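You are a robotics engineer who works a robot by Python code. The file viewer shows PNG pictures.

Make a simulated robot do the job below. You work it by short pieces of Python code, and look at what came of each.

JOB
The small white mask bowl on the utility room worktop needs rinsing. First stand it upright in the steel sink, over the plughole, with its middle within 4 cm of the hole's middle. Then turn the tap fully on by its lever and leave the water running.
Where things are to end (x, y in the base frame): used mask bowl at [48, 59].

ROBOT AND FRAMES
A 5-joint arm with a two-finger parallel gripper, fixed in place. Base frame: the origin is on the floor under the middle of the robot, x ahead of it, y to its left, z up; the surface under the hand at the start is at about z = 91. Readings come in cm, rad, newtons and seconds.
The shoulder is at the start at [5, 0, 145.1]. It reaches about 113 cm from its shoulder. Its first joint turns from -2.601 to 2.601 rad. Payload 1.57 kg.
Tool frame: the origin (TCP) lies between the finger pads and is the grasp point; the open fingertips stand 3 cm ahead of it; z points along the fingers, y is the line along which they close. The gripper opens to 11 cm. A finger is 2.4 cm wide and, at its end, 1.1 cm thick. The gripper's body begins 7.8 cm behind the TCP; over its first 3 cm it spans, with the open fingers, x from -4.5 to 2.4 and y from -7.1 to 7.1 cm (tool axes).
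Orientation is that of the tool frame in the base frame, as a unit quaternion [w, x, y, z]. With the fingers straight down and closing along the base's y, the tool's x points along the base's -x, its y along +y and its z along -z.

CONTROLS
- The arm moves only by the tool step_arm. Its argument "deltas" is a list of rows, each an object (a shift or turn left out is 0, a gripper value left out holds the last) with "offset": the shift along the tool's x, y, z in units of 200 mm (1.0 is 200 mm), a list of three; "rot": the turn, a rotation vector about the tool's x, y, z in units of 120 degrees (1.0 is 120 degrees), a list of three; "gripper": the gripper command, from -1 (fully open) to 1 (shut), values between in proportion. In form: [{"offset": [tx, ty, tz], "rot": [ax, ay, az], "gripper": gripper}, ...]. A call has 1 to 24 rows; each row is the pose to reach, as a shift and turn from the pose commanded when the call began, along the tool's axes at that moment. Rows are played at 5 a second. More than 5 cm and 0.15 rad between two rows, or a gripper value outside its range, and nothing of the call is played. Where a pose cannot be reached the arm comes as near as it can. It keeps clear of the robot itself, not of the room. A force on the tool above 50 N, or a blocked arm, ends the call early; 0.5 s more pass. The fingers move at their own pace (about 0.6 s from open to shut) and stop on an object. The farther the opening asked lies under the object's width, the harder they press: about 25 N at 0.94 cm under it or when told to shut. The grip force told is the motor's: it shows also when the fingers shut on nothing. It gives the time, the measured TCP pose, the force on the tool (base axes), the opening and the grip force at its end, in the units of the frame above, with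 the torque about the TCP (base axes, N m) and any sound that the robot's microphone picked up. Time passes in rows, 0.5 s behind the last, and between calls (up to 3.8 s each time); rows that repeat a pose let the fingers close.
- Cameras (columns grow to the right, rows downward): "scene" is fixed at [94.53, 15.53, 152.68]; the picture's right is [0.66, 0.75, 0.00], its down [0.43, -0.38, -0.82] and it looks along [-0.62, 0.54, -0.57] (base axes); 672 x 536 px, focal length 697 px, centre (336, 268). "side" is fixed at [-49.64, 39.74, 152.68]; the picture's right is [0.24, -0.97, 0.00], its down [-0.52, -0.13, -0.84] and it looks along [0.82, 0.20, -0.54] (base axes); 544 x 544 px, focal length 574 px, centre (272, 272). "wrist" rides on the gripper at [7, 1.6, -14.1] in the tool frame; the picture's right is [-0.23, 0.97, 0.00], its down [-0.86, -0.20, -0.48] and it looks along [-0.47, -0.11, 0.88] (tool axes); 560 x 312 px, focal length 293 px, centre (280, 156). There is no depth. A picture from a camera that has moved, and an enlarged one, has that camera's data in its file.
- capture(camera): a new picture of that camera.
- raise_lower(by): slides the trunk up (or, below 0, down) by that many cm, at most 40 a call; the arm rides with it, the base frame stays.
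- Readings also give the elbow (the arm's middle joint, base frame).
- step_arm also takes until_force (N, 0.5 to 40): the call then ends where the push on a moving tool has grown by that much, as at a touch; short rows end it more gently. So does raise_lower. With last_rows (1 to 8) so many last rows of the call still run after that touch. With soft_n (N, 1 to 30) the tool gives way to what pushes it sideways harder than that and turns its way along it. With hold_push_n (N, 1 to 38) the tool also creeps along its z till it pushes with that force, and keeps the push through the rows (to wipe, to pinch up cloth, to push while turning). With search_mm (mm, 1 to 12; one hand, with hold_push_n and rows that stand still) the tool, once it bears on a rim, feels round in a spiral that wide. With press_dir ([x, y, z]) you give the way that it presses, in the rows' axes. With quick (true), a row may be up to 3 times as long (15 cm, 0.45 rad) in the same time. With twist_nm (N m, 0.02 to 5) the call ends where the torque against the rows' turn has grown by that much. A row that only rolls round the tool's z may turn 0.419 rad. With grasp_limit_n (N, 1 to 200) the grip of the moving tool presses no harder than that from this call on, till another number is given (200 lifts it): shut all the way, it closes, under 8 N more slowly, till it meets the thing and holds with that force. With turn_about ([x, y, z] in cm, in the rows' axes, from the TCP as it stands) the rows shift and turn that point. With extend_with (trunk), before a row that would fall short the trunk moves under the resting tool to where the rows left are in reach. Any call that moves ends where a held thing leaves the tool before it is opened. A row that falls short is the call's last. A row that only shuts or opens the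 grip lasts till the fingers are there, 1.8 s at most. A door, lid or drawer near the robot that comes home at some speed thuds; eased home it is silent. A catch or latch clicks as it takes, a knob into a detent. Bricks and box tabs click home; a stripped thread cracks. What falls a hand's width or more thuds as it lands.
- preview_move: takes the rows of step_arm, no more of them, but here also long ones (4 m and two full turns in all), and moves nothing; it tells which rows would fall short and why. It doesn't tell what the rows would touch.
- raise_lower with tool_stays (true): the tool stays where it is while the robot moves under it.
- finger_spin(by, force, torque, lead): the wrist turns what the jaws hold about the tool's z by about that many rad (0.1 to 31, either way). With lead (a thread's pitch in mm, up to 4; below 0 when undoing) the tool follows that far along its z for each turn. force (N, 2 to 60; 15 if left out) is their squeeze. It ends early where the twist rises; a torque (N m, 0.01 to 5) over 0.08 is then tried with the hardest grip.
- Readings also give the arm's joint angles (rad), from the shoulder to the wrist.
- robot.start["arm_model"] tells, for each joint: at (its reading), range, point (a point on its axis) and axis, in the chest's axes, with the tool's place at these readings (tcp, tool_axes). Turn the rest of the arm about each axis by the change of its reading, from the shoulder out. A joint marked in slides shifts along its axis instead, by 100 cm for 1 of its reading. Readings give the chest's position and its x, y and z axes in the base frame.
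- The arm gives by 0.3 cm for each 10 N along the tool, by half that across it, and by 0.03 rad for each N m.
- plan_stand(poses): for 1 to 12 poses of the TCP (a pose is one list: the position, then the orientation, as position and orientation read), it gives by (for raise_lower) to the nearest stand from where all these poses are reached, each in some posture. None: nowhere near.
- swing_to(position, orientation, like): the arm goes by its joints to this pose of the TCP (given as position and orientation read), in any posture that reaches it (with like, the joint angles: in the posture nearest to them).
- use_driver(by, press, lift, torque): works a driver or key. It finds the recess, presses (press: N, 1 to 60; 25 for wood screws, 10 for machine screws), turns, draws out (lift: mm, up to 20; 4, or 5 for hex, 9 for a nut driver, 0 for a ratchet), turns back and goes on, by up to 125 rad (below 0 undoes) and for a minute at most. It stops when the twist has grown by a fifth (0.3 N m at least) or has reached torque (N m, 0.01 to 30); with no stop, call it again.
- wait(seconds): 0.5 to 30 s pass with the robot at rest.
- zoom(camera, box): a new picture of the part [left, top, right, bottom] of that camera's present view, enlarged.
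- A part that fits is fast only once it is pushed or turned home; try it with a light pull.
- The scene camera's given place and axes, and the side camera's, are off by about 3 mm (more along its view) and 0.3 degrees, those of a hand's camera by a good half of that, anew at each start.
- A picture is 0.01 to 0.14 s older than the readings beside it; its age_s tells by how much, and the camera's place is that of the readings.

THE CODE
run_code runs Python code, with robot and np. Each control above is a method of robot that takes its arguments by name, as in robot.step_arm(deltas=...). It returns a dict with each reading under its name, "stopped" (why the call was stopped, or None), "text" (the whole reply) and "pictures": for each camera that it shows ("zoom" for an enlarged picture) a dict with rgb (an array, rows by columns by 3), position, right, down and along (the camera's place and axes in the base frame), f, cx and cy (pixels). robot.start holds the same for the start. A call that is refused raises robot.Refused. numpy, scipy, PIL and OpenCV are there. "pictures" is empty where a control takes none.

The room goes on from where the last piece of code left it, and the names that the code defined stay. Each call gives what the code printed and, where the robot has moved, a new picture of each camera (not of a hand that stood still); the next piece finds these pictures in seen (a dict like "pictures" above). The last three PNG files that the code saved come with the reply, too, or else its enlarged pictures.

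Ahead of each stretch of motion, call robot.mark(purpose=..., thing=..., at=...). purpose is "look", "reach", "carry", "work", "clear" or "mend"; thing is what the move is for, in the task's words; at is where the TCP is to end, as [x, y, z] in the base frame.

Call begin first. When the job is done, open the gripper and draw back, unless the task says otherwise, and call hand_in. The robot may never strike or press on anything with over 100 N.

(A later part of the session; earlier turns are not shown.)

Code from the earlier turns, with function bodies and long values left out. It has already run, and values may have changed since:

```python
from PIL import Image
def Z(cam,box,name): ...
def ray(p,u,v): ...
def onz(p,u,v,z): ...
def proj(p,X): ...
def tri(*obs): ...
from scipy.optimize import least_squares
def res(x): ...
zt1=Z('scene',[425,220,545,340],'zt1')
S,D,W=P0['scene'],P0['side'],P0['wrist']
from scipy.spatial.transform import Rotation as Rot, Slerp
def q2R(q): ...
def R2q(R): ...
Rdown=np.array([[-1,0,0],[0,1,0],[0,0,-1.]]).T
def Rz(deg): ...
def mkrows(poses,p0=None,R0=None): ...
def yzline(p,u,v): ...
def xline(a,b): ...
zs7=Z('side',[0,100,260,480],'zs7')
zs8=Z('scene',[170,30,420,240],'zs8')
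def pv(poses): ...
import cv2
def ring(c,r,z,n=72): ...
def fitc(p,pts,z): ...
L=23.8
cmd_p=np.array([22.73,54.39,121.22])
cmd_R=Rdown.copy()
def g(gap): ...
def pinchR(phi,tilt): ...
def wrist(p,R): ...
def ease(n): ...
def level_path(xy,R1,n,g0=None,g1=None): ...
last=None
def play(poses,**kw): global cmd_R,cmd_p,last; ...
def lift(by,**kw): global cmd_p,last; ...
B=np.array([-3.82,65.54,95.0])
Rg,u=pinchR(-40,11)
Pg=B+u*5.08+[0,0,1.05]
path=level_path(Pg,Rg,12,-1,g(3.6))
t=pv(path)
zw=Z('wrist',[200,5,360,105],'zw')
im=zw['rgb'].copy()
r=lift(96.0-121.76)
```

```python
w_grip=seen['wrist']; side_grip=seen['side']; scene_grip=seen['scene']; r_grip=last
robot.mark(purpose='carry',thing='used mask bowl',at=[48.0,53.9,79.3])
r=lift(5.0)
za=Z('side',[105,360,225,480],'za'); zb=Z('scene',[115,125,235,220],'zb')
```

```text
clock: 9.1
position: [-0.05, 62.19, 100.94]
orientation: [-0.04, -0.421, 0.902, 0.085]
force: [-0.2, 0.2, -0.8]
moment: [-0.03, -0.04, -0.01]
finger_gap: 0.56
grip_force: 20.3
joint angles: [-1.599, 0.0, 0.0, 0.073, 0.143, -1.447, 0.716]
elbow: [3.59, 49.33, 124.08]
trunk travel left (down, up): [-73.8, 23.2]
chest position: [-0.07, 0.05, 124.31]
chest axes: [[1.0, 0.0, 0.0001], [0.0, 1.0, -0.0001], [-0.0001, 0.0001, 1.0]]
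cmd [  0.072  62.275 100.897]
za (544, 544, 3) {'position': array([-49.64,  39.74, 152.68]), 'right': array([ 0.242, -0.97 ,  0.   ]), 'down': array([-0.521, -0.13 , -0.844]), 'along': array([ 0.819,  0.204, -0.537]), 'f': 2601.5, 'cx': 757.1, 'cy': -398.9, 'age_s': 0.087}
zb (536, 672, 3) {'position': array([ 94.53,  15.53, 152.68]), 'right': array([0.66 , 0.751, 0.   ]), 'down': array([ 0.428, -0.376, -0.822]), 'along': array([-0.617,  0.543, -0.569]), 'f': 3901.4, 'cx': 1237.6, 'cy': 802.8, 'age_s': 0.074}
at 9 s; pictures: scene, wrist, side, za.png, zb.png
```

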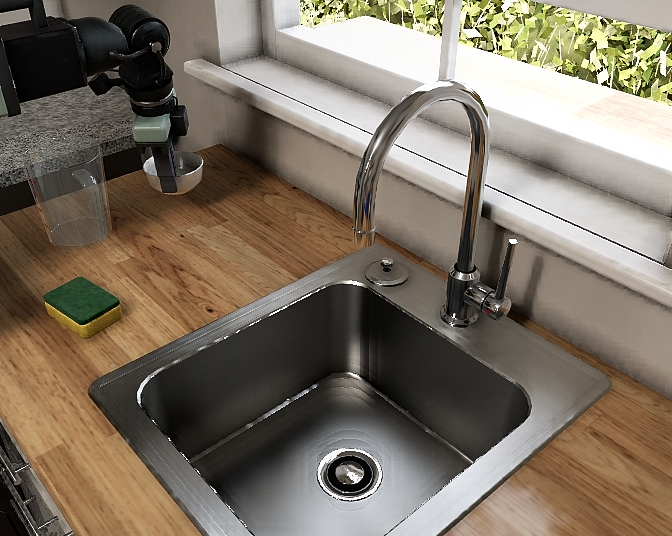

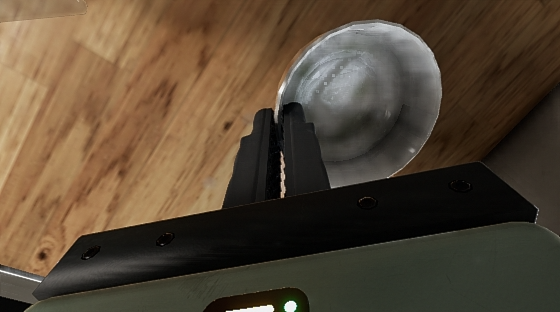

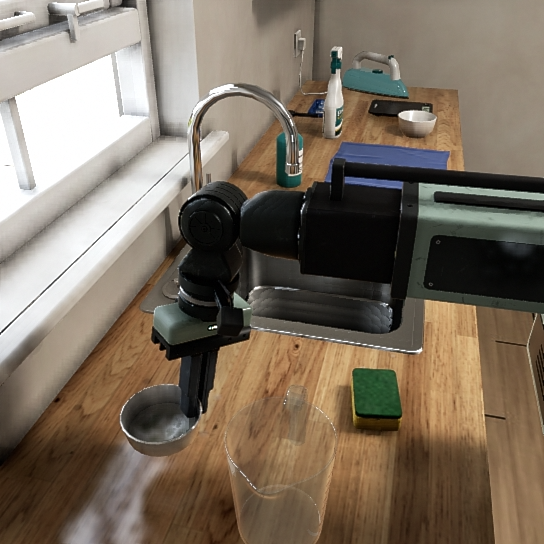

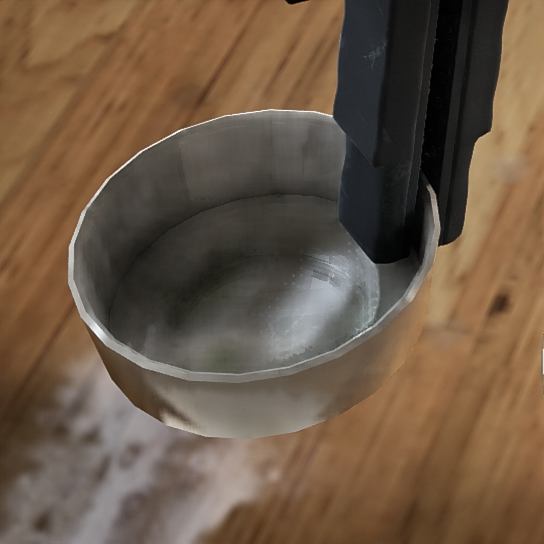

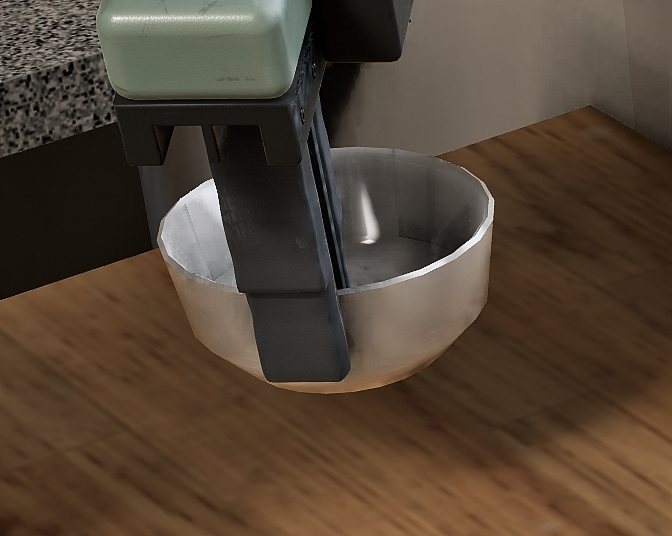

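```python
ra=[(335,116),(275,110),(215,119),(160,140),(110,178),(80,220),(68,265),(76,310),(105,345),(150,371),(215,383),(280,377),(340,356),(395,315),(428,270),(440,225)]
rb=[(212,180),(178,201),(158,235),(168,262),(200,283),(235,293),(345,294),(410,280),(460,255),(490,225),(492,197),(465,168),(420,152),(365,147),(335,148)]
rw=[(277,93),(287,68),(304,46),(328,30),(355,21),(382,20),(408,29),(428,45),(440,72),(441,100),(433,127),(417,154),(400,170)]
wv=seen['wrist']
def rimres(x,obs,r=5.0):
    n=np.array([x[3],x[4],1]);n/=np.linalg.norm(n);out=[]
    for p,pts in obs:
        for uu,vv in pts:
            o,d=ray(p,uu,vv);X=o+d*((x[:3]-o)@n)/(d@n);out.append(np.linalg.norm(X-x[:3])-r)
    return out
for obs in ([(za,ra),(zb,rb)],[(za,ra),(zb,rb),(wv,rw)],[(za,ra)],[(zb,rb)],[(wv,rw)]):
    s=least_squares(rimres,[-3.8,65.5,100,0,0],args=(obs,));print(s.x,np.std(s.fun))
s=least_squares(rimres,[-3.8,65.5,100,0,0],args=([(za,ra),(zb,rb),(wv,rw)],))
Rm=q2R(last['orientation']); bowl_t=Rm.T@(s.x[:3]-np.array(last['position'])); print('bowl in tool',bowl_t)
# simple clearance model
sp=[[48.05,79.4,z] for z in np.arange(99,116.6,0.5)]+[[48.05,69.85+9.55*np.cos(a),116.5+9.55*np.sin(a)] for a in np.linspace(0,np.pi,60)]+[[48.05,60.3,z] for z in np.arange(116.5,111.4,-0.5)]
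sp=np.array(sp); spr=np.full(len(sp),1.35)
body=np.array([[48.05,79.4,z] for z in np.arange(91,98.6,0.5)]); sp=np.vstack([sp,body]); spr=np.r_[spr,np.full(len(body),2.4)]
def boxd(P,lo,hi):
    q=np.maximum(np.array(lo)-P,P-np.array(hi)); return np.linalg.norm(np.maximum(q,0),axis=1)+np.minimum(q.max(1),0)
gx,gy=np.meshgrid(np.arange(15,90,1.),np.arange(25,87,1.)); m=~((gx>30)&(gx<66)&(gy>37)&(gy<74))
top=np.stack([gx[m],gy[m],np.full(m.sum(),91.0)],1)
walls=np.array([[x,y,z] for z in np.arange(74,91,1.) for x,y in [(30.5,y) for y in range(38,75)]+[(65.5,y) for y in range(38,75)]+[(x,37.8) for x in range(30,66)]+[(x,74) for x in range(30,66)]])
sill=np.array([[x,y,z] for x in range(30,80) for y,z in [(82.8,107.4),(82.8,106),(82.8,104.5),(85,104.5),(86.4,102),(86.4,99),(86.4,96)]])
def parts(p,R,gap,P):
    T=(P-p)@R; w=wrist(p,R); a=np.r_[w[:2]-[5,0],0]; rr=np.linalg.norm(a); a/=rr
    A=(P-w)@np.stack([a,np.cross([0,0,1],a),[0,0,1]],1)
    Ty=T.copy();Ty[:,1]=abs(Ty[:,1])
    return dict(finger=np.minimum(boxd(Ty,[-1.2,gap/2,-1],[1.2,gap/2+1.1,3]),boxd(Ty,[-1.3,gap/2,-7.8],[1.3,gap/2+1.6,0.6])),
      body=boxd(T,[-2.6,-6,-13.5],[2.6,6,-7.8]),cam2=boxd(T,[-4.7,-1.8,-12.5],[0,1.8,-7.8]),cam=boxd(T,[3,-0.4,-18],[9.8,3.8,-13]),
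      neck=boxd(T,[-3.8,-3.8,-21],[3.8,3.8,-13]),wrist=np.linalg.norm(P-w,axis=1)-5.0,
      fore=boxd(A,[-10,-3.8,-3.8],[-3,3.8,3.8]),arm=boxd(A,[-rr,-4.5,-5],[-9.3,4.5,5]),guide=boxd(A,[-rr,-1.5,0],[-11,1.5,9]))
def clear(p,R,gap):
    out={}
    for nm,P,rad in(('tap',sp,spr),('sink',np.vstack([top,walls]),0),('sill',sill,0)):
        d={k:float((v-rad).min()) for k,v in parts(np.asarray(p),R,gap,P).items()}; k=min(d,key=d.get); out[nm]=(k,round(d[k],1))
    return out
Rp,up=pinchR(-90,11)
Pc=np.array([48,56.5,0])-Rp@bowl_t
path=level_path(Pc,Rp,20)
for ps in path[9::2]: print(ps[0],clear(ps[0],ps[1],0.6))
for dz in (5,10,15,22): print(dz,clear(path[-1][0]-[0,0,dz],Rp,0.6))
print(min(np.hypot(*(wrist(p,R)[:2]-[5,0])) for p,R,_ in path))
```

```text
[ -4.005  65.37  100.004   0.005  -0.012] 0.11773346575546233
[ -4.001  65.396 100.003   0.005  -0.015] 0.1067844571434992
[-3.826 65.324 99.787 -0.003  0.001] 0.0181441277058139
[-4.074 65.576 99.955  0.002 -0.015] 0.02350044334173285
[ -3.952  65.413 100.026   0.014  -0.03 ] 0.030587744977448882
bowl in tool [0.079 4.822 1.872]
[ 24.075  56.842 100.897] {'tap': ('cam2', 17.4), 'sink': ('finger', 6.7), 'sill': ('body', 21.7)}
[ 31.18   55.234 100.897] {'tap': ('cam2', 11.6), 'sink': ('finger', 6.7), 'sill': ('body', 22.7)}
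[ 37.71   53.756 100.897] {'tap': ('cam2', 6.8), 'sink': ('finger', 9.5), 'sill': ('body', 24.3)}
[ 43.086  52.539 100.897] {'tap': ('body', 3.0), 'sink': ('finger', 13.7), 'sill': ('body', 25.7)}
[ 46.735  51.713 100.897] {'tap': ('body', 3.1), 'sink': ('finger', 15.2), 'sill': ('body', 26.7)}
[ 48.079  51.409 100.897] {'tap': ('body', 3.4), 'sink': ('finger', 14.9), 'sill': ('body', 27.1)}
5 {'tap': ('body', 4.4), 'sink': ('finger', 12.8), 'sill': ('body', 27.0)}
10 {'tap': ('body', 7.0), 'sink': ('body', 9.5), 'sill': ('body', 27.4)}
15 {'tap': ('wrist', 7.3), 'sink': ('body', 6.7), 'sill': ('body', 28.4)}
22 {'tap': ('wrist', 10.0), 'sink': ('body', 5.2), 'sill': ('body', 30.2)}
56.48301043570077
at 9 s; pictures: none, as the robot has not moved
```

```python
t=pv(path)
if 'every row' in t['text']:
    r=play(path)
    if r['stopped'] is None and 0.3<r['finger_gap']<0.8:
        r=lift(-18.5)
        zc=Z('scene',[260,370,420,520],'zc')
```

```text
would fall short: row 16 (row 16: the arm can't take that pose from this posture; short by 1.7 cm and 0.035 rad; another posture of the arm reaches the last pose; with extend_with the robot looks for a place from which the rows are in reach)
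at 9 s; pictures: scene, wrist, side
```

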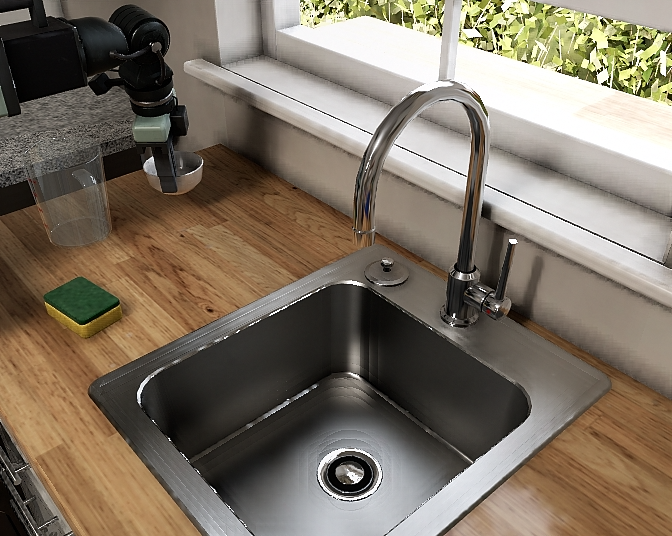

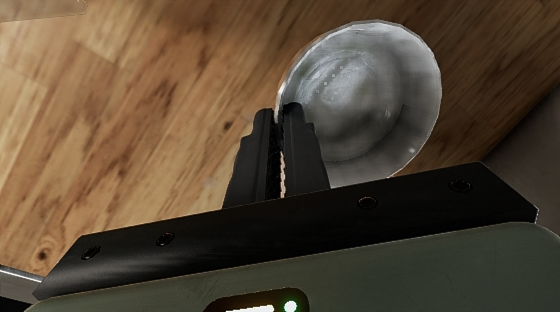

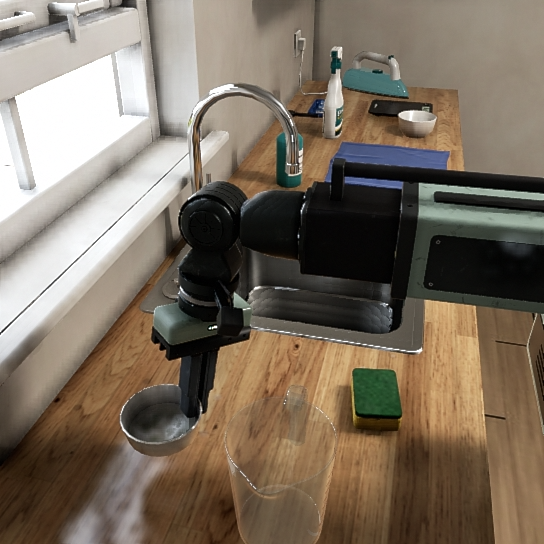

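```python
AM=robot.start['arm_model']
def fk(q):
    p=np.array(AM['tcp'],float);R=np.array(AM['tool_axes'],float).T
    for i in (6,5,4,3,0):
        ax=np.array(AM['axis'][i],float);ax/=np.linalg.norm(ax);d=q[i]-AM['at'][i]
        if AM['slides'][i]: p=p+ax*d*100
        else:
            M=Rot.from_rotvec(ax*d).as_matrix();c=np.array(AM['point'][i]);p=c+M@(p-c);R=M@R
    return p,R
def ik(p,R,q0):
    idx=[0,3,4,5,6]
    def f(x):
        q=np.zeros(7);q[idx]=x;pp,RR=fk(q)
        return np.r_[(pp-p)[:2]/20,Rot.from_matrix(RR@R.T).as_rotvec()]
    s=least_squares(f,np.array(q0)[idx]);q=np.zeros(7);q[idx]=s.x;return q
q=last['joint angles']
for ps in path:
    q=ik(ps[0],ps[1],q);print(q[[0,3,4,5,6]],round(ps[0][2]-fk(q)[0][2],2))
for n in (16,18,22,24):
    print(n,end=' ');pv(level_path(Pc,Rp,n))
pv(path[-1:]);pv(path[15:16])
```

```text
[-1.59   0.073  0.145 -1.444  0.714] 124.24
[-1.574  0.07   0.144 -1.444  0.717] 124.24
[-1.549  0.065  0.144 -1.443  0.72 ] 124.24
[-1.515  0.06   0.144 -1.443  0.724] 124.24
[-1.473  0.055  0.143 -1.442  0.727] 124.24
[-1.425  0.05   0.143 -1.442  0.731] 124.24
[-1.371  0.047  0.142 -1.441  0.735] 124.24
[-1.313  0.045  0.142 -1.441  0.738] 124.24
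[-1.253  0.045  0.141 -1.44   0.742] 124.24
[-1.192  0.048  0.141 -1.44   0.747] 124.24
[-1.132  0.052  0.14  -1.439  0.752] 124.24
[-1.075  0.059  0.139 -1.438  0.758] 124.24
[-1.022  0.067  0.138 -1.437  0.766] 124.24
[-0.973  0.076  0.137 -1.436  0.776] 124.24
[-0.931  0.086  0.135 -1.434  0.785] 124.24
[-0.895  0.095  0.134 -1.433  0.795] 124.24
[-0.867  0.104  0.133 -1.432  0.804] 124.24
[-0.845  0.111  0.132 -1.431  0.812] 124.24
[-0.832  0.115  0.131 -1.43   0.817] 124.24
[-0.828  0.117  0.131 -1.43   0.818] 124.24
16 every row is in reach
18 would fall short: row 16 (row 16: the arm can't take that pose from this posture; short by 1.0 cm and 0.017 rad; another posture of the arm reaches the last pose; with extend_with the robot looks for a place from which the rows are in reach)
22 would fall short: row 16 (row 16: the arm can't take that pose from this posture; short by 1.8 cm and 0.035 rad; another posture of the arm reaches the last pose; with extend_with the robot looks for a place from which the rows are in reach)
24 would fall short: row 16 (row 16: the arm can't take that pose from this posture; short by 1.8 cm and 0.035 rad; another posture of the arm reaches the last pose; with extend_with the robot looks for a place from which the rows are in reach)
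every row is in reach
every row is in reach
at 9 s; pictures: scene, wrist, side
```

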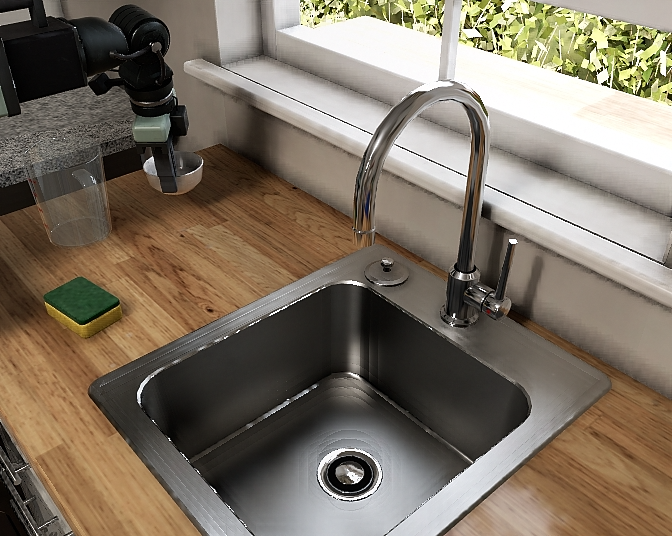

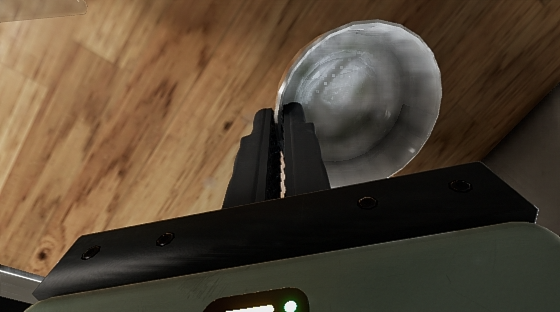

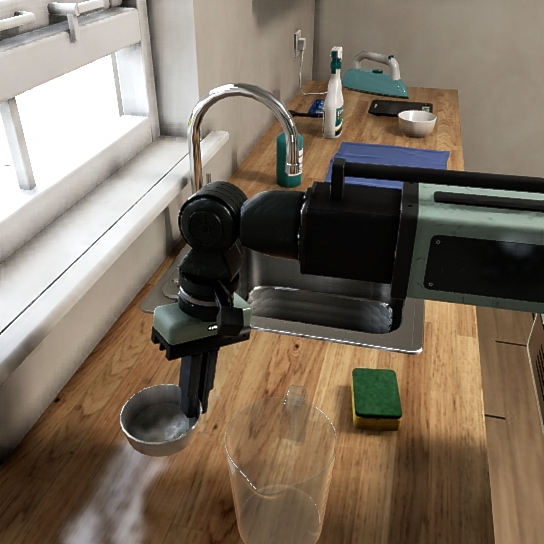

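```python
for dz in (-0.2,-0.15,-0.1,-0.05,-0.02,0.02,0.05,0.1,0.15,0.2):
    t=robot.preview_move(deltas=mkrows([(p+[0,0,dz],R,None) for p,R,_ in level_path(Pc,Rp,24)]));print(dz,t['text'][:130])
```

```text
-0.2 would fall short: row 5, 6, 7, 9 (row 5: the arm can't take that pose from this posture; short by 0.9 cm and 0.017 rad; no clear p
-0.15 every row is in reach
-0.1 every row is in reach
-0.05 every row is in reach
-0.02 would fall short: row 16 (row 16: the arm can't take that pose from this posture; short by 0.9 cm and 0.017 rad; another posture o
0.02 would fall short: row 16, 17, 18 (row 16: the arm can't take that pose from this posture; short by 1.8 cm and 0.035 rad; another p
0.05 would fall short: row 14, 16, 17, 18, 19 (row 14: the arm can't take that pose from this posture; short by 1.1 cm and 0.017 rad; a
0.1 would fall short: row 14, 15, 16, 17, 18, 19, 21 (row 14: the arm can't take that pose from this posture; short by 2.2 cm and 0.03
0.15 would fall short: row 14, 15, 16, 17, 18, 19, 20, 21, 22, 23, 24 (row 14: the arm can't take that pose from this posture; short by
0.2 would fall short: row 13, 14, 15, 16, 17, 18, 19, 20, 21, 22, 23, 24 (row 13: the arm can't take that pose from this posture; shor
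at 9 s; pictures: scene, wrist, side
```

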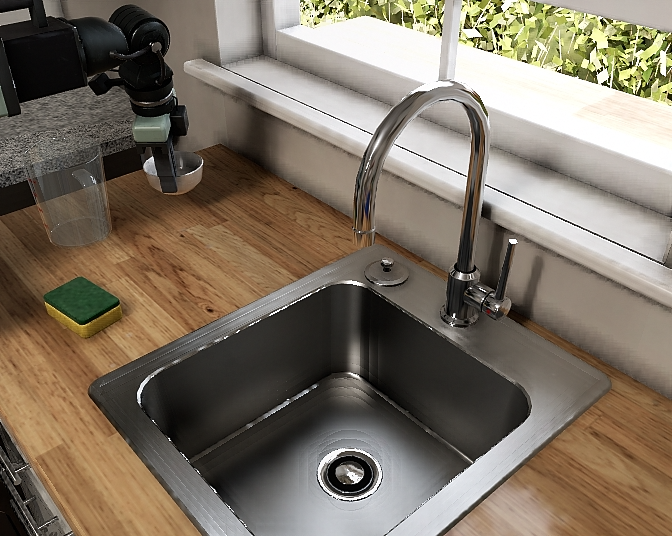

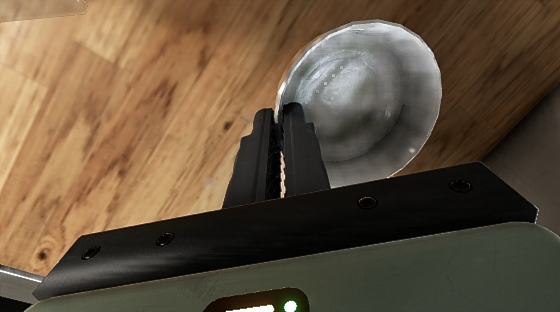

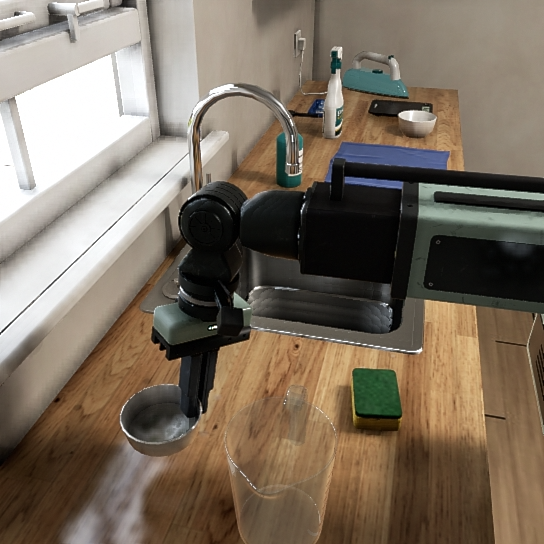

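```python
def sync():
    global cmd_p,cmd_R
    cmd_p=np.array(last['position'],float)
    cmd_R=Rot.from_matrix([q2R(last['orientation']),fk(last['joint angles'])[1]]).mean().as_matrix()
def window(path,ds=(-0.2,-0.1,0,0.1,0.2)):
    return {dz:'every row' in robot.preview_move(deltas=mkrows([(ps[0]+[0,0,dz],ps[1],None) for ps in path]))['text'] for dz in ds}
sync()
Rp=Rz(-50)@cmd_R
Pc=np.array([48,56.5,0])-Rp@bowl_t
path=level_path(Pc,Rp,20)
wd=window(path);print(wd)
if wd[0]:
    r=play(path)
    if r['stopped'] is None and 0.3<r['finger_gap']<0.8 and np.linalg.norm(np.array(r['position'])-cmd_p)<0.8:
        r=lift(-18.5)
        zc=Z('scene',[260,370,420,520],'zc')
```

```text
{-0.2: False, -0.1: False, 0: True, 0.1: False, 0.2: False}
clock: 11.9
position: [29.99, 55.46, 100.94]
orientation: [-0.015, -0.16, 0.982, 0.094]
force: [-0.1, -0.3, -0.9]
moment: [-0.05, -0.03, 0.01]
finger_gap: 0.56
grip_force: 20.1
joint angles: [-1.093, 0.0, 0.0, 0.056, 0.14, -1.438, 0.757]
elbow: [26.92, 42.24, 124.22]
out of reach, approached as far as the arm can: row 12 (row 12: the arm can't take that pose from this posture; short by 1.3 cm and 0.017 rad)
joints allow a turn about the tool's z of: [2.269, -3.665]
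trunk travel left (down, up): [-73.8, 23.2]
chest position: [-0.1, 0.05, 124.32]
chest axes: [[1.0, 0.0, 0.0003], [0.0, 1.0, -0.0002], [-0.0003, 0.0002, 1.0]]
cmd [ 48.086  51.412 100.94 ] rot err [ 0.002 -0.001  0.322]
at 12 s; pictures: scene, wrist, side
```

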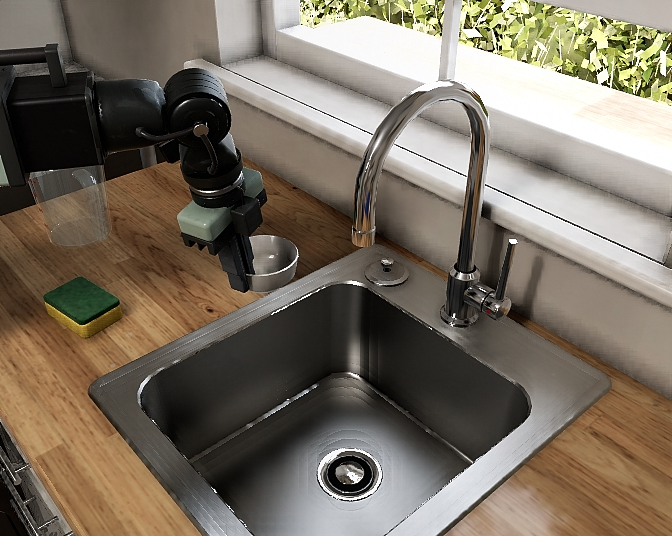

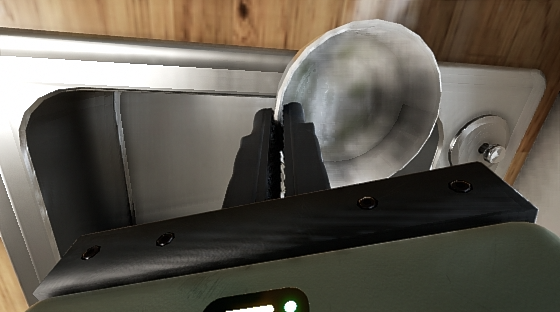

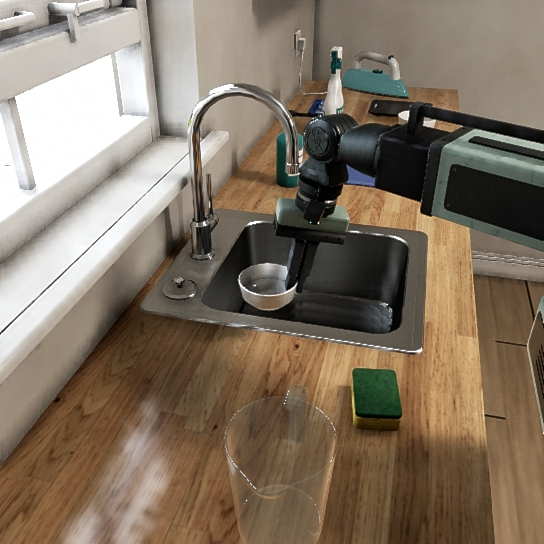

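```python
sync()
import time
t0=time.time()
def okp(poses): return 'every row' in robot.preview_move(deltas=mkrows(poses))['text']
for n in (6,10,14):
    pth=level_path(Pc,Rp,n)
    print(n,''.join('#' if okp([(p+[0,0,dz],R,None) for p,R,_ in pth]) else '.' for dz in np.arange(-0.4,0.401,0.025)))
print(time.time()-t0)
for step in (2,3,4,4.9):
    for d in ((1,0),(-1,0),(0,1)):
        pth=[(cmd_p+np.r_[d,0]*step*k,cmd_R) for k in (1,)]
        print(step,d,''.join('#' if okp([(p+[0,0,dz],R,None) for p,R in pth]) else '.' for dz in np.arange(-0.4,0.401,0.025)))
print(time.time()-t0)
```

```text
6 .......#############.............
10 .....################............
14 ....#############................
29.65125322341919
2 (1, 0) ..#####################..........
2 (-1, 0) ..####################...........
2 (0, 1) ..####################...........
3 (1, 0) ..####################...........
3 (-1, 0) .#####################...........
3 (0, 1) ..####################...........
4 (1, 0) .####################............
4 (-1, 0) .####################............
4 (0, 1) .#####################...........
4.9 (1, 0) #####################............
4.9 (-1, 0) #####################............
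4.9 (0, 1) .####################............
119.8681161403656
at 12 s; pictures: scene, wrist, side
```

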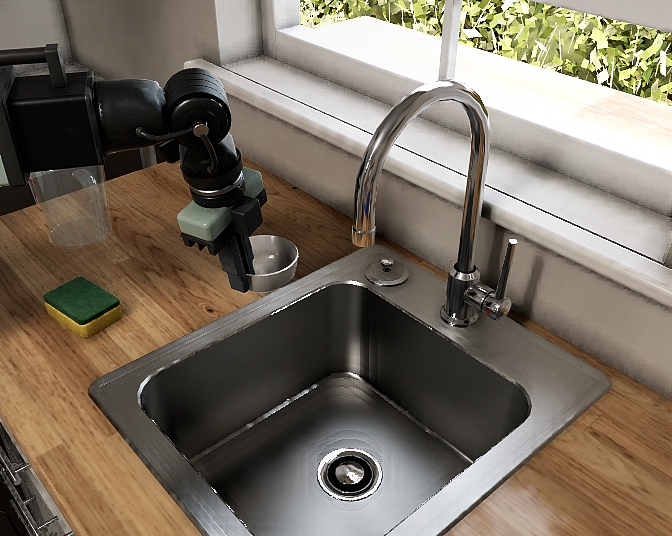

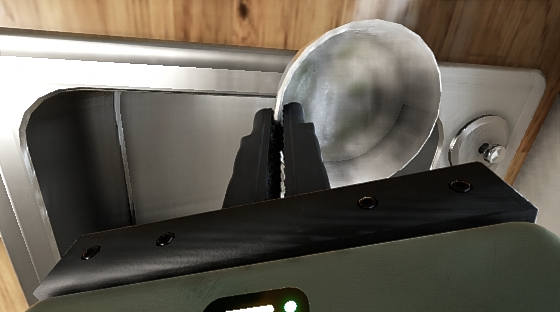

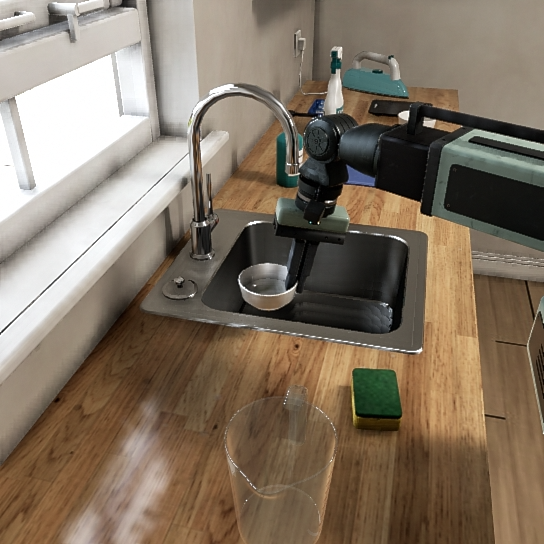

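```python
path=[(p+[0,0,-0.09],R,None) for p,R,_ in level_path(Pc,Rp,13)]
r=play(path)
if r['stopped'] is None and 0.3<r['finger_gap']<0.8 and np.linalg.norm(np.array(r['position'])-cmd_p)<0.8:
    r=lift(-18.5)
    zc=Z('scene',[260,370,420,520],'zc')
```

```text
clock: 14.8
position: [47.93, 51.31, 100.95]
orientation: [-0.002, -0.002, 0.996, 0.093]
force: [-1.2, -0.7, -1.5]
moment: [-0.03, 0.01, -0.05]
finger_gap: 0.56
grip_force: 19.8
joint angles: [-0.829, 0.0, 0.0, 0.117, 0.129, -1.436, 0.815]
elbow: [41.3, 39.76, 124.29]
joints allow a turn about the tool's z of: [2.094, -3.84]
trunk travel left (down, up): [-73.8, 23.2]
chest position: [-0.04, 0.03, 124.32]
chest axes: [[1.0, 0.0, -0.0002], [0.0, 1.0, 0.0], [0.0002, 0.0, 1.0]]
cmd [ 48.086  51.412 100.836] rot err [-0.002  0.003  0.003]
clock: 17.2
position: [47.9, 51.35, 82.33]
orientation: [-0.001, -0.002, 0.996, 0.093]
force: [0.3, -0.2, -1.2]
moment: [-0.07, 0.01, 0.01]
finger_gap: 0.56
grip_force: 20.5
joint angles: [-0.829, 0.0, 0.0, 0.117, 0.129, -1.435, 0.815]
elbow: [41.2, 39.98, 105.75]
trunk travel left (down, up): [-55.3, 41.7]
chest position: [0.08, 0.14, 105.7]
chest axes: [[1.0, 0.0, 0.0], [0.0, 1.0, -0.0001], [0.0, 0.0001, 1.0]]
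cmd [48.086 51.412 82.336]
zc (536, 672, 3) {'position': array([ 94.53,  15.53, 152.68]), 'right': array([0.66 , 0.751, 0.   ]), 'down': array([ 0.428, -0.376, -0.822]), 'along': array([-0.617,  0.543, -0.569]), 'f': 2489.5, 'cx': 321.7, 'cy': -364.5, 'age_s': 0.079}
at 17 s; pictures: scene, wrist, side, zc.png
```

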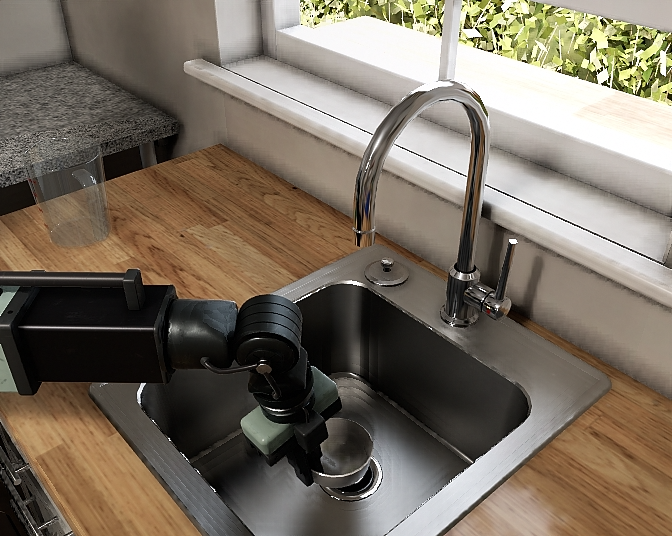

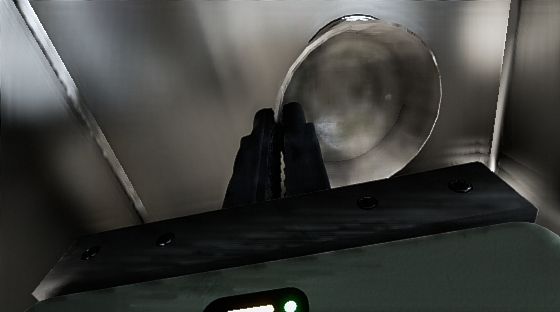

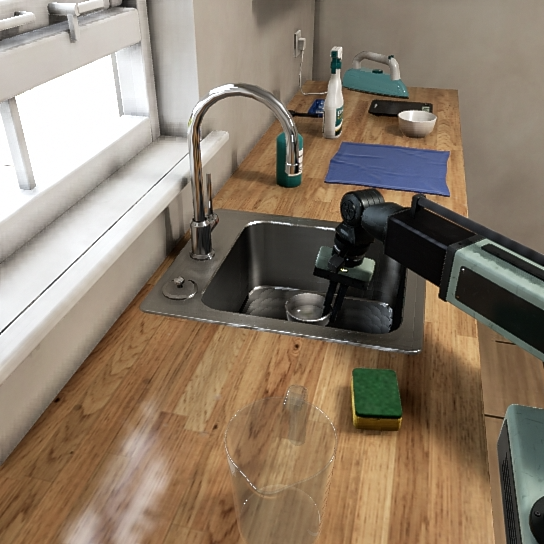

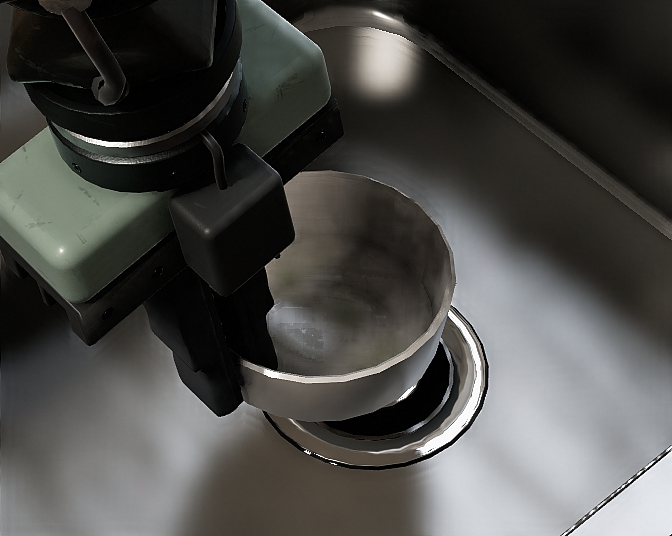

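```python
sync()
bc=cmd_p+cmd_R@bowl_t;print('bowl rim centre',bc)
path=level_path(cmd_p[:2]+np.array([48,59.0])-bc[:2],cmd_R,4)
if okp(path):
    r=play(path)
    if r['stopped'] is None:
        r=lift(-4.6,until_force=3.0)
        print('bowl rim centre',np.array(r['position'])+q2R(r['orientation'])@bowl_t)
        zc=Z('scene',[260,370,420,520],'zc')
```

```text
bowl rim centre [47.795 56.436 81.385]
clock: 18.4
position: [48.22, 53.96, 82.45]
orientation: [-0.001, -0.002, 0.996, 0.093]
force: [0.1, -0.3, -1.9]
moment: [-0.05, -0.04, -0.01]
finger_gap: 0.56
grip_force: 20.3
joint angles: [-0.853, 0.0, 0.0, 0.138, 0.126, -1.433, 0.84]
elbow: [41.46, 42.28, 105.98]
joints allow a turn about the tool's z of: [2.094, -3.84]
trunk travel left (down, up): [-55.3, 41.7]
chest position: [0.08, 0.14, 105.7]
chest axes: [[1.0, 0.0, 0.0], [0.0, 1.0, -0.0001], [0.0, 0.0001, 1.0]]
cmd [48.105 53.914 82.33 ] rot err [-0.     0.    -0.001]
clock: 21.3
position: [48.16, 53.98, 79.07]
orientation: [-0.001, -0.002, 0.996, 0.092]
force: [-0.2, -0.2, -1.2]
moment: [-0.06, -0.03, 0.0]
finger_gap: 0.56
grip_force: 19.9
joint angles: [-0.852, 0.0, 0.0, 0.138, 0.126, -1.433, 0.838]
elbow: [41.81, 41.96, 102.32]
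trunk travel left (down, up): [-51.8, 45.2]
chest position: [-0.11, 0.0, 102.3]
chest axes: [[1.0, 0.0, -0.0001], [0.0, 1.0, -0.0002], [0.0001, 0.0002, 1.0]]
stopped: the force on the tool changed by as much as was asked; the commanded pose is now the measured one
cmd [48.105 53.914 79.07 ]
bowl rim centre [48.058 59.063 78.113]
zc (536, 672, 3) {'position': array([ 94.53,  15.53, 152.68]), 'right': array([0.66 , 0.751, 0.   ]), 'down': array([ 0.428, -0.376, -0.822]), 'along': array([-0.617,  0.543, -0.569]), 'f': 2489.5, 'cx': 321.7, 'cy': -364.5, 'age_s': 0.067}
at 21 s; pictures: scene, wrist, side, zc.png
```

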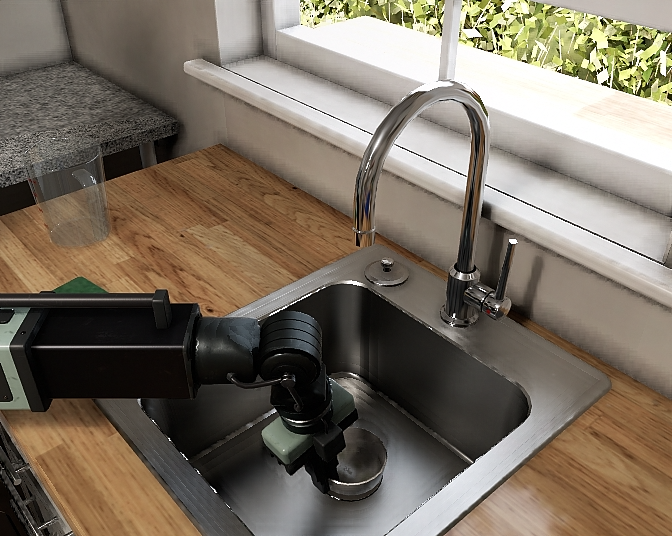

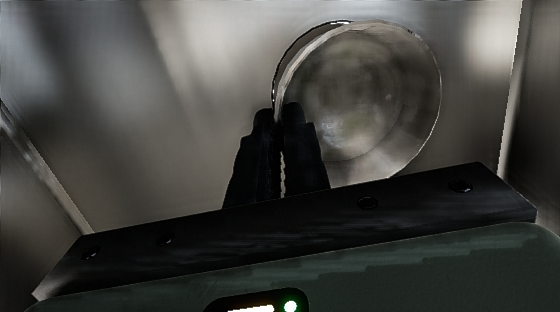

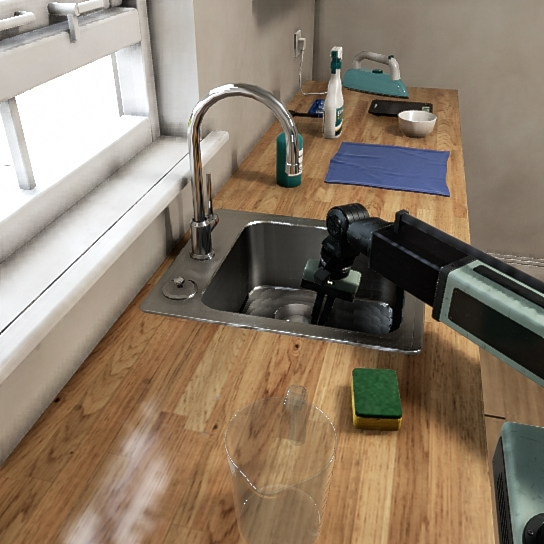

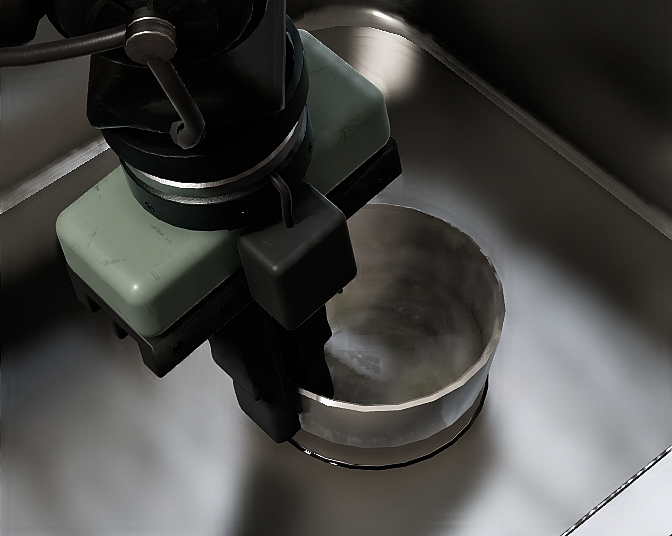

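```python
o,d=ray(zs8,95,73);X=o+d*(86.5-o[1])/d[1];print('sill corner at wall',X,'front',onz(zs8,56,84,X[2]-0.3))
print('sill under edge',xline((zs8,500,328),(zs7,150,250)),'dark',xline((zs8,400,205),(zs7,150,194)))
o,d=ray(zt1,420,398);print('hub end face',o+d*(79.6-o[1])/d[1])
for uu,vv in((462,95),(402,352)):
    o,d=ray(zt1,uu,vv);print(o+d*(79.6-o[1])/d[1])
def handR(psi,pitch,rod=None,roll=0):
    ps,pt=np.radians(psi),np.radians(pitch)
    z=np.array([-np.sin(ps)*np.cos(pt),np.cos(ps)*np.cos(pt),-np.sin(pt)])
    y=np.array([np.cos(ps),np.sin(ps),0]); x=np.cross(y,z)
    return np.stack([x,y,z],1)@Rz(roll)
H=np.array([53.98,79.42,95.5]); rod0=np.array([54.66,79.42,106.49])-H; rod0/=np.linalg.norm(rod0)
RG=9.2; AH=1.4
G0=H+RG*rod0
sync()
UP=4.6
Wz=wrist(cmd_p,cmd_R)[2]+UP
pitch0=np.degrees(np.arcsin((Wz-G0[2])/(L+AH)))
R1=handR(7,pitch0,roll=3.5);print('pitch',pitch0,'rod.y',rod0@R1[:,1],Wz)
P1=G0-AH*R1[:,2]; W1=wrist(P1,R1); print(P1,W1,clear(P1,R1,3.6))
back=np.r_[R1[:2,2],0];back/=np.linalg.norm(back)
Wpre=W1-4.5*back
def swing_path(p0,R0,n=22):
    W0=wrist(p0,R0); sl=Slerp([0,1],Rot.from_matrix([R0,R1]));out=[]
    for s in ease(n):
        R=sl(min(s,1)).as_matrix(); w=W0+(np.r_[Wpre[:2],W0[2]]-W0)*s+np.array([0,-1.5,0])*4*s*(1-s)
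        out.append((w+L*R[:,2],R,None))
    return out
path=swing_path(cmd_p+[0,0,UP],cmd_R)
print('angle',Rot.from_matrix(R1@cmd_R.T).magnitude())
q=last['joint angles']
for p,R,_ in path:
    q=ik(p,R,q);print(p,q[[0,3,4,5,6]],clear(p,R,3.6))
```

```text
sill corner at wall [-27.123  86.5   107.829] front [-27.667  83.273 107.529]
sill under edge [ 81.186 106.593] dark [ 83.336 110.132]
hub end face [54.985 79.6   96.251]
[ 54.654  79.6   106.629]
[54.129 79.6   97.456]
pitch 5.41920533639706 rod.y 0.0005654002384745185 107.0623783802022
[ 54.718  78.037 104.815] [ 57.606  54.52  107.062] {'tap': ('finger', 2.1), 'sink': ('cam2', 10.5), 'sill': ('finger', 1.4)}
angle 1.9145478006979988
[48.063 54.072 83.695] [-0.853  0.138  0.133 -1.434  0.846] {'tap': ('wrist', 5.3), 'sink': ('body', 8.8), 'sill': ('body', 26.2)}
[47.791 54.343 83.776] [-0.85   0.138  0.158 -1.435  0.863] {'tap': ('wrist', 5.4), 'sink': ('body', 8.9), 'sill': ('body', 26.1)}
[47.377 54.795 83.938] [-0.846  0.139  0.198 -1.436  0.888] {'tap': ('wrist', 5.5), 'sink': ('body', 9.0), 'sill': ('body', 25.8)}
[46.865 55.432 84.213] [-0.84   0.14   0.25  -1.437  0.923] {'tap': ('wrist', 5.7), 'sink': ('body', 9.2), 'sill': ('body', 25.5)}
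[46.306 56.26  84.637] [-0.833  0.142  0.314 -1.435  0.965] {'tap': ('wrist', 5.9), 'sink': ('body', 9.5), 'sill': ('body', 25.0)}
[45.757 57.277 85.246] [-0.825  0.144  0.388 -1.43   1.014] {'tap': ('wrist', 6.2), 'sink': ('body', 10.0), 'sill': ('body', 24.3)}
[45.279 58.472 86.065] [-0.818  0.147  0.468 -1.421  1.069] {'tap': ('neck', 6.4), 'sink': ('body', 10.5), 'sill': ('body', 23.4)}
[44.932 59.82  87.107] [-0.809  0.15   0.555 -1.407  1.128] {'tap': ('cam', 5.8), 'sink': ('finger', 10.0), 'sill': ('body', 22.3)}
[44.77  61.287 88.368] [-0.802  0.153  0.645 -1.387  1.19 ] {'tap': ('cam', 4.3), 'sink': ('finger', 8.5), 'sill': ('body', 21.3)}
[44.836 62.828 89.829] [-0.794  0.158  0.737 -1.361  1.253] {'tap': ('cam', 2.6), 'sink': ('finger', 6.9), 'sill': ('body', 20.3)}
[45.156 64.392 91.452] [-0.787  0.162  0.829 -1.329  1.315] {'tap': ('cam', 1.0), 'sink': ('finger', 5.3), 'sill': ('finger', 18.3)}
[45.738 65.928 93.186] [-0.781  0.168  0.919 -1.291  1.376] {'tap': ('cam', -0.5), 'sink': ('finger', 4.4), 'sill': ('finger', 16.4)}
[46.567 67.385 94.972] [-0.775  0.173  1.006 -1.249  1.434] {'tap': ('cam', -0.7), 'sink': ('finger', 3.9), 'sill': ('finger', 14.5)}
[47.607 68.723 96.745] [-0.77   0.179  1.088 -1.204  1.488] {'tap': ('cam', -1.0), 'sink': ('finger', 4.5), 'sill': ('finger', 12.3)}
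[48.804 69.911 98.444] [-0.766  0.185  1.164 -1.157  1.537] {'tap': ('cam', -0.0), 'sink': ('finger', 5.5), 'sill': ('finger', 10.4)}
[ 50.09   70.93  100.013] [-0.763  0.19   1.234 -1.11   1.58 ] {'tap': ('cam', 1.7), 'sink': ('finger', 6.8), 'sill': ('finger', 8.8)}
[ 51.386  71.771 101.407] [-0.76   0.195  1.296 -1.065  1.616] {'tap': ('neck', 3.0), 'sink': ('finger', 8.3), 'sill': ('finger', 7.6)}
[ 52.611  72.439 102.591] [-0.758  0.2    1.349 -1.025  1.647] {'tap': ('neck', 2.9), 'sink': ('finger', 9.7), 'sill': ('finger', 6.8)}
[ 53.683  72.942 103.54 ] [-0.757  0.204  1.393 -0.99   1.67 ] {'tap': ('body', 2.6), 'sink': ('finger', 10.9), 'sill': ('finger', 6.3)}
[ 54.526  73.292 104.236] [-0.756  0.207  1.426 -0.964  1.687] {'tap': ('body', 2.5), 'sink': ('arm', 11.1), 'sill': ('finger', 6.0)}
[ 55.073  73.5   104.667] [-0.756  0.209  1.446 -0.947  1.698] {'tap': ('body', 2.5), 'sink': ('arm', 11.1), 'sill': ('finger', 5.9)}
[ 55.266  73.57  104.815] [-0.755  0.21   1.454 -0.941  1.701] {'tap': ('body', 2.5), 'sink': ('arm', 11.1), 'sill': ('finger', 5.8)}
at 21 s; pictures: none, as the robot has not moved
```

```python
H=np.array([54.02,79.42,96.0]); RG=8.8; G0=H+RG*rod0
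def sm(t): t=np.clip(t,0,1); return 3*t*t-2*t**3
bowlrim=ring([48,59],5,78.1)
def swing_path(p0,R0,n=22,tw=0.7,dip=2.5,lead=20):
    W0=wrist(p0,R0); sl=Slerp([0,1],Rot.from_matrix([R0,R1]));out=[]
    for t in np.arange(1,n+1)/n:
        s=sm(t); R=sl(s).as_matrix()@Rz(lead*4*s*(1-s))
        w=W0+(np.r_[Wpre[:2],W0[2]]-W0)*sm(t/tw)+np.array([0,-dip,0])*4*s*(1-s)
        out.append((w+L*R[:,2],R,None))
    return out
def summ(path,p0,R0,gap=3.6):
    cs=[clear(p,R,gap) for p,R,_ in path]
    ps=[(p0,R0)]+[(p,R) for p,R,_ in path]
    return dict(tap=[c['tap'][1] for c in cs[8:]],sink=min(c['sink'][1] for c in cs),bowl=round(min(parts(p,R,gap,bowlrim)['finger'].min() for p,R,_ in path),1),
        step=round(max(np.linalg.norm(a[0]-b[0]) for a,b in zip(ps,ps[1:])),2),rot=round(max(Rot.from_matrix(a[1].T@b[1]).magnitude() for a,b in zip(ps,ps[1:])),3))
p0=cmd_p+[0,0,UP]
for tw in (0.7,0.8):
  for dip in (2,3.5):
    for lead in (-15,0,15):
        print(tw,dip,lead,summ(swing_path(p0,cmd_R,23,tw,dip,lead),p0,cmd_R))
```

```text
0.7 2 -15 {'tap': [5.9, 4.7, 3.2, 1.6, 0.5, 0.5, 0.3, 1.1, 2.4, 3.6, 3.5, 3.0, 2.7, 2.6, 2.5], 'sink': 4.3, 'bowl': np.float64(2.5), 'step': np.float64(2.33), 'rot': 0.134}
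0.7 2 0 {'tap': [3.8, 2.4, 1.5, 1.3, 1.2, 0.7, 1.4, 2.6, 3.7, 3.6, 3.2, 2.8, 2.6, 2.5, 2.5], 'sink': 4.2, 'bowl': np.float64(2.5), 'step': np.float64(2.33), 'rot': 0.125}
0.7 2 15 {'tap': [2.2, 1.8, 2.0, 1.7, 1.5, 2.2, 3.3, 4.3, 3.9, 3.4, 2.9, 2.6, 2.6, 2.5, 2.5], 'sink': 4.0, 'bowl': np.float64(2.5), 'step': np.float64(2.33), 'rot': 0.134}
0.7 3.5 -15 {'tap': [7.0, 5.8, 4.3, 2.6, 1.1, 1.1, 1.1, 1.3, 2.4, 3.7, 3.7, 3.0, 2.7, 2.6, 2.5], 'sink': 5.4, 'bowl': np.float64(2.5), 'step': np.float64(2.38), 'rot': 0.134}
0.7 3.5 0 {'tap': [4.8, 3.6, 2.5, 1.8, 1.6, 1.3, 1.6, 2.6, 3.7, 3.9, 3.3, 2.8, 2.6, 2.5, 2.5], 'sink': 5.2, 'bowl': np.float64(2.5), 'step': np.float64(2.38), 'rot': 0.125}
0.7 3.5 15 {'tap': [3.1, 2.6, 2.7, 2.4, 1.8, 2.2, 3.2, 4.2, 4.2, 3.4, 2.9, 2.6, 2.6, 2.5, 2.5], 'sink': 5.2, 'bowl': np.float64(2.6), 'step': np.float64(2.38), 'rot': 0.134}
0.8 2 -15 {'tap': [6.3, 5.1, 3.7, 1.9, 0.2, -0.1, -0.1, 0.6, 2.2, 3.6, 3.5, 3.0, 2.7, 2.6, 2.5], 'sink': 4.4, 'bowl': np.float64(2.5), 'step': np.float64(2.37), 'rot': 0.134}
0.8 2 0 {'tap': [4.4, 2.8, 1.4, 0.6, 0.6, 0.2, 0.6, 2.2, 3.6, 3.6, 3.2, 2.8, 2.6, 2.5, 2.5], 'sink': 4.2, 'bowl': np.float64(2.5), 'step': np.float64(2.37), 'rot': 0.125}
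0.8 2 15 {'tap': [2.4, 1.3, 1.4, 1.3, 0.8, 1.3, 2.6, 3.9, 3.8, 3.3, 2.9, 2.6, 2.6, 2.5, 2.5], 'sink': 4.1, 'bowl': np.float64(2.5), 'step': np.float64(2.37), 'rot': 0.134}
0.8 3.5 -15 {'tap': [7.3, 6.2, 4.8, 3.0, 1.0, 0.4, 0.7, 1.0, 2.2, 3.7, 3.7, 3.0, 2.7, 2.6, 2.5], 'sink': 5.4, 'bowl': np.float64(2.5), 'step': np.float64(2.43), 'rot': 0.134}
0.8 3.5 0 {'tap': [5.3, 3.9, 2.6, 1.4, 1.0, 0.8, 0.9, 2.2, 3.5, 3.9, 3.3, 2.8, 2.6, 2.5, 2.5], 'sink': 5.2, 'bowl': np.float64(2.5), 'step': np.float64(2.43), 'rot': 0.125}
0.8 3.5 15 {'tap': [3.3, 2.4, 2.1, 2.0, 1.4, 1.3, 2.5, 3.8, 4.1, 3.4, 2.9, 2.6, 2.6, 2.5, 2.5], 'sink': 5.2, 'bowl': np.float64(2.5), 'step': np.float64(2.43), 'rot': 0.134}
at 21 s; pictures: none, as the robot has not moved
```

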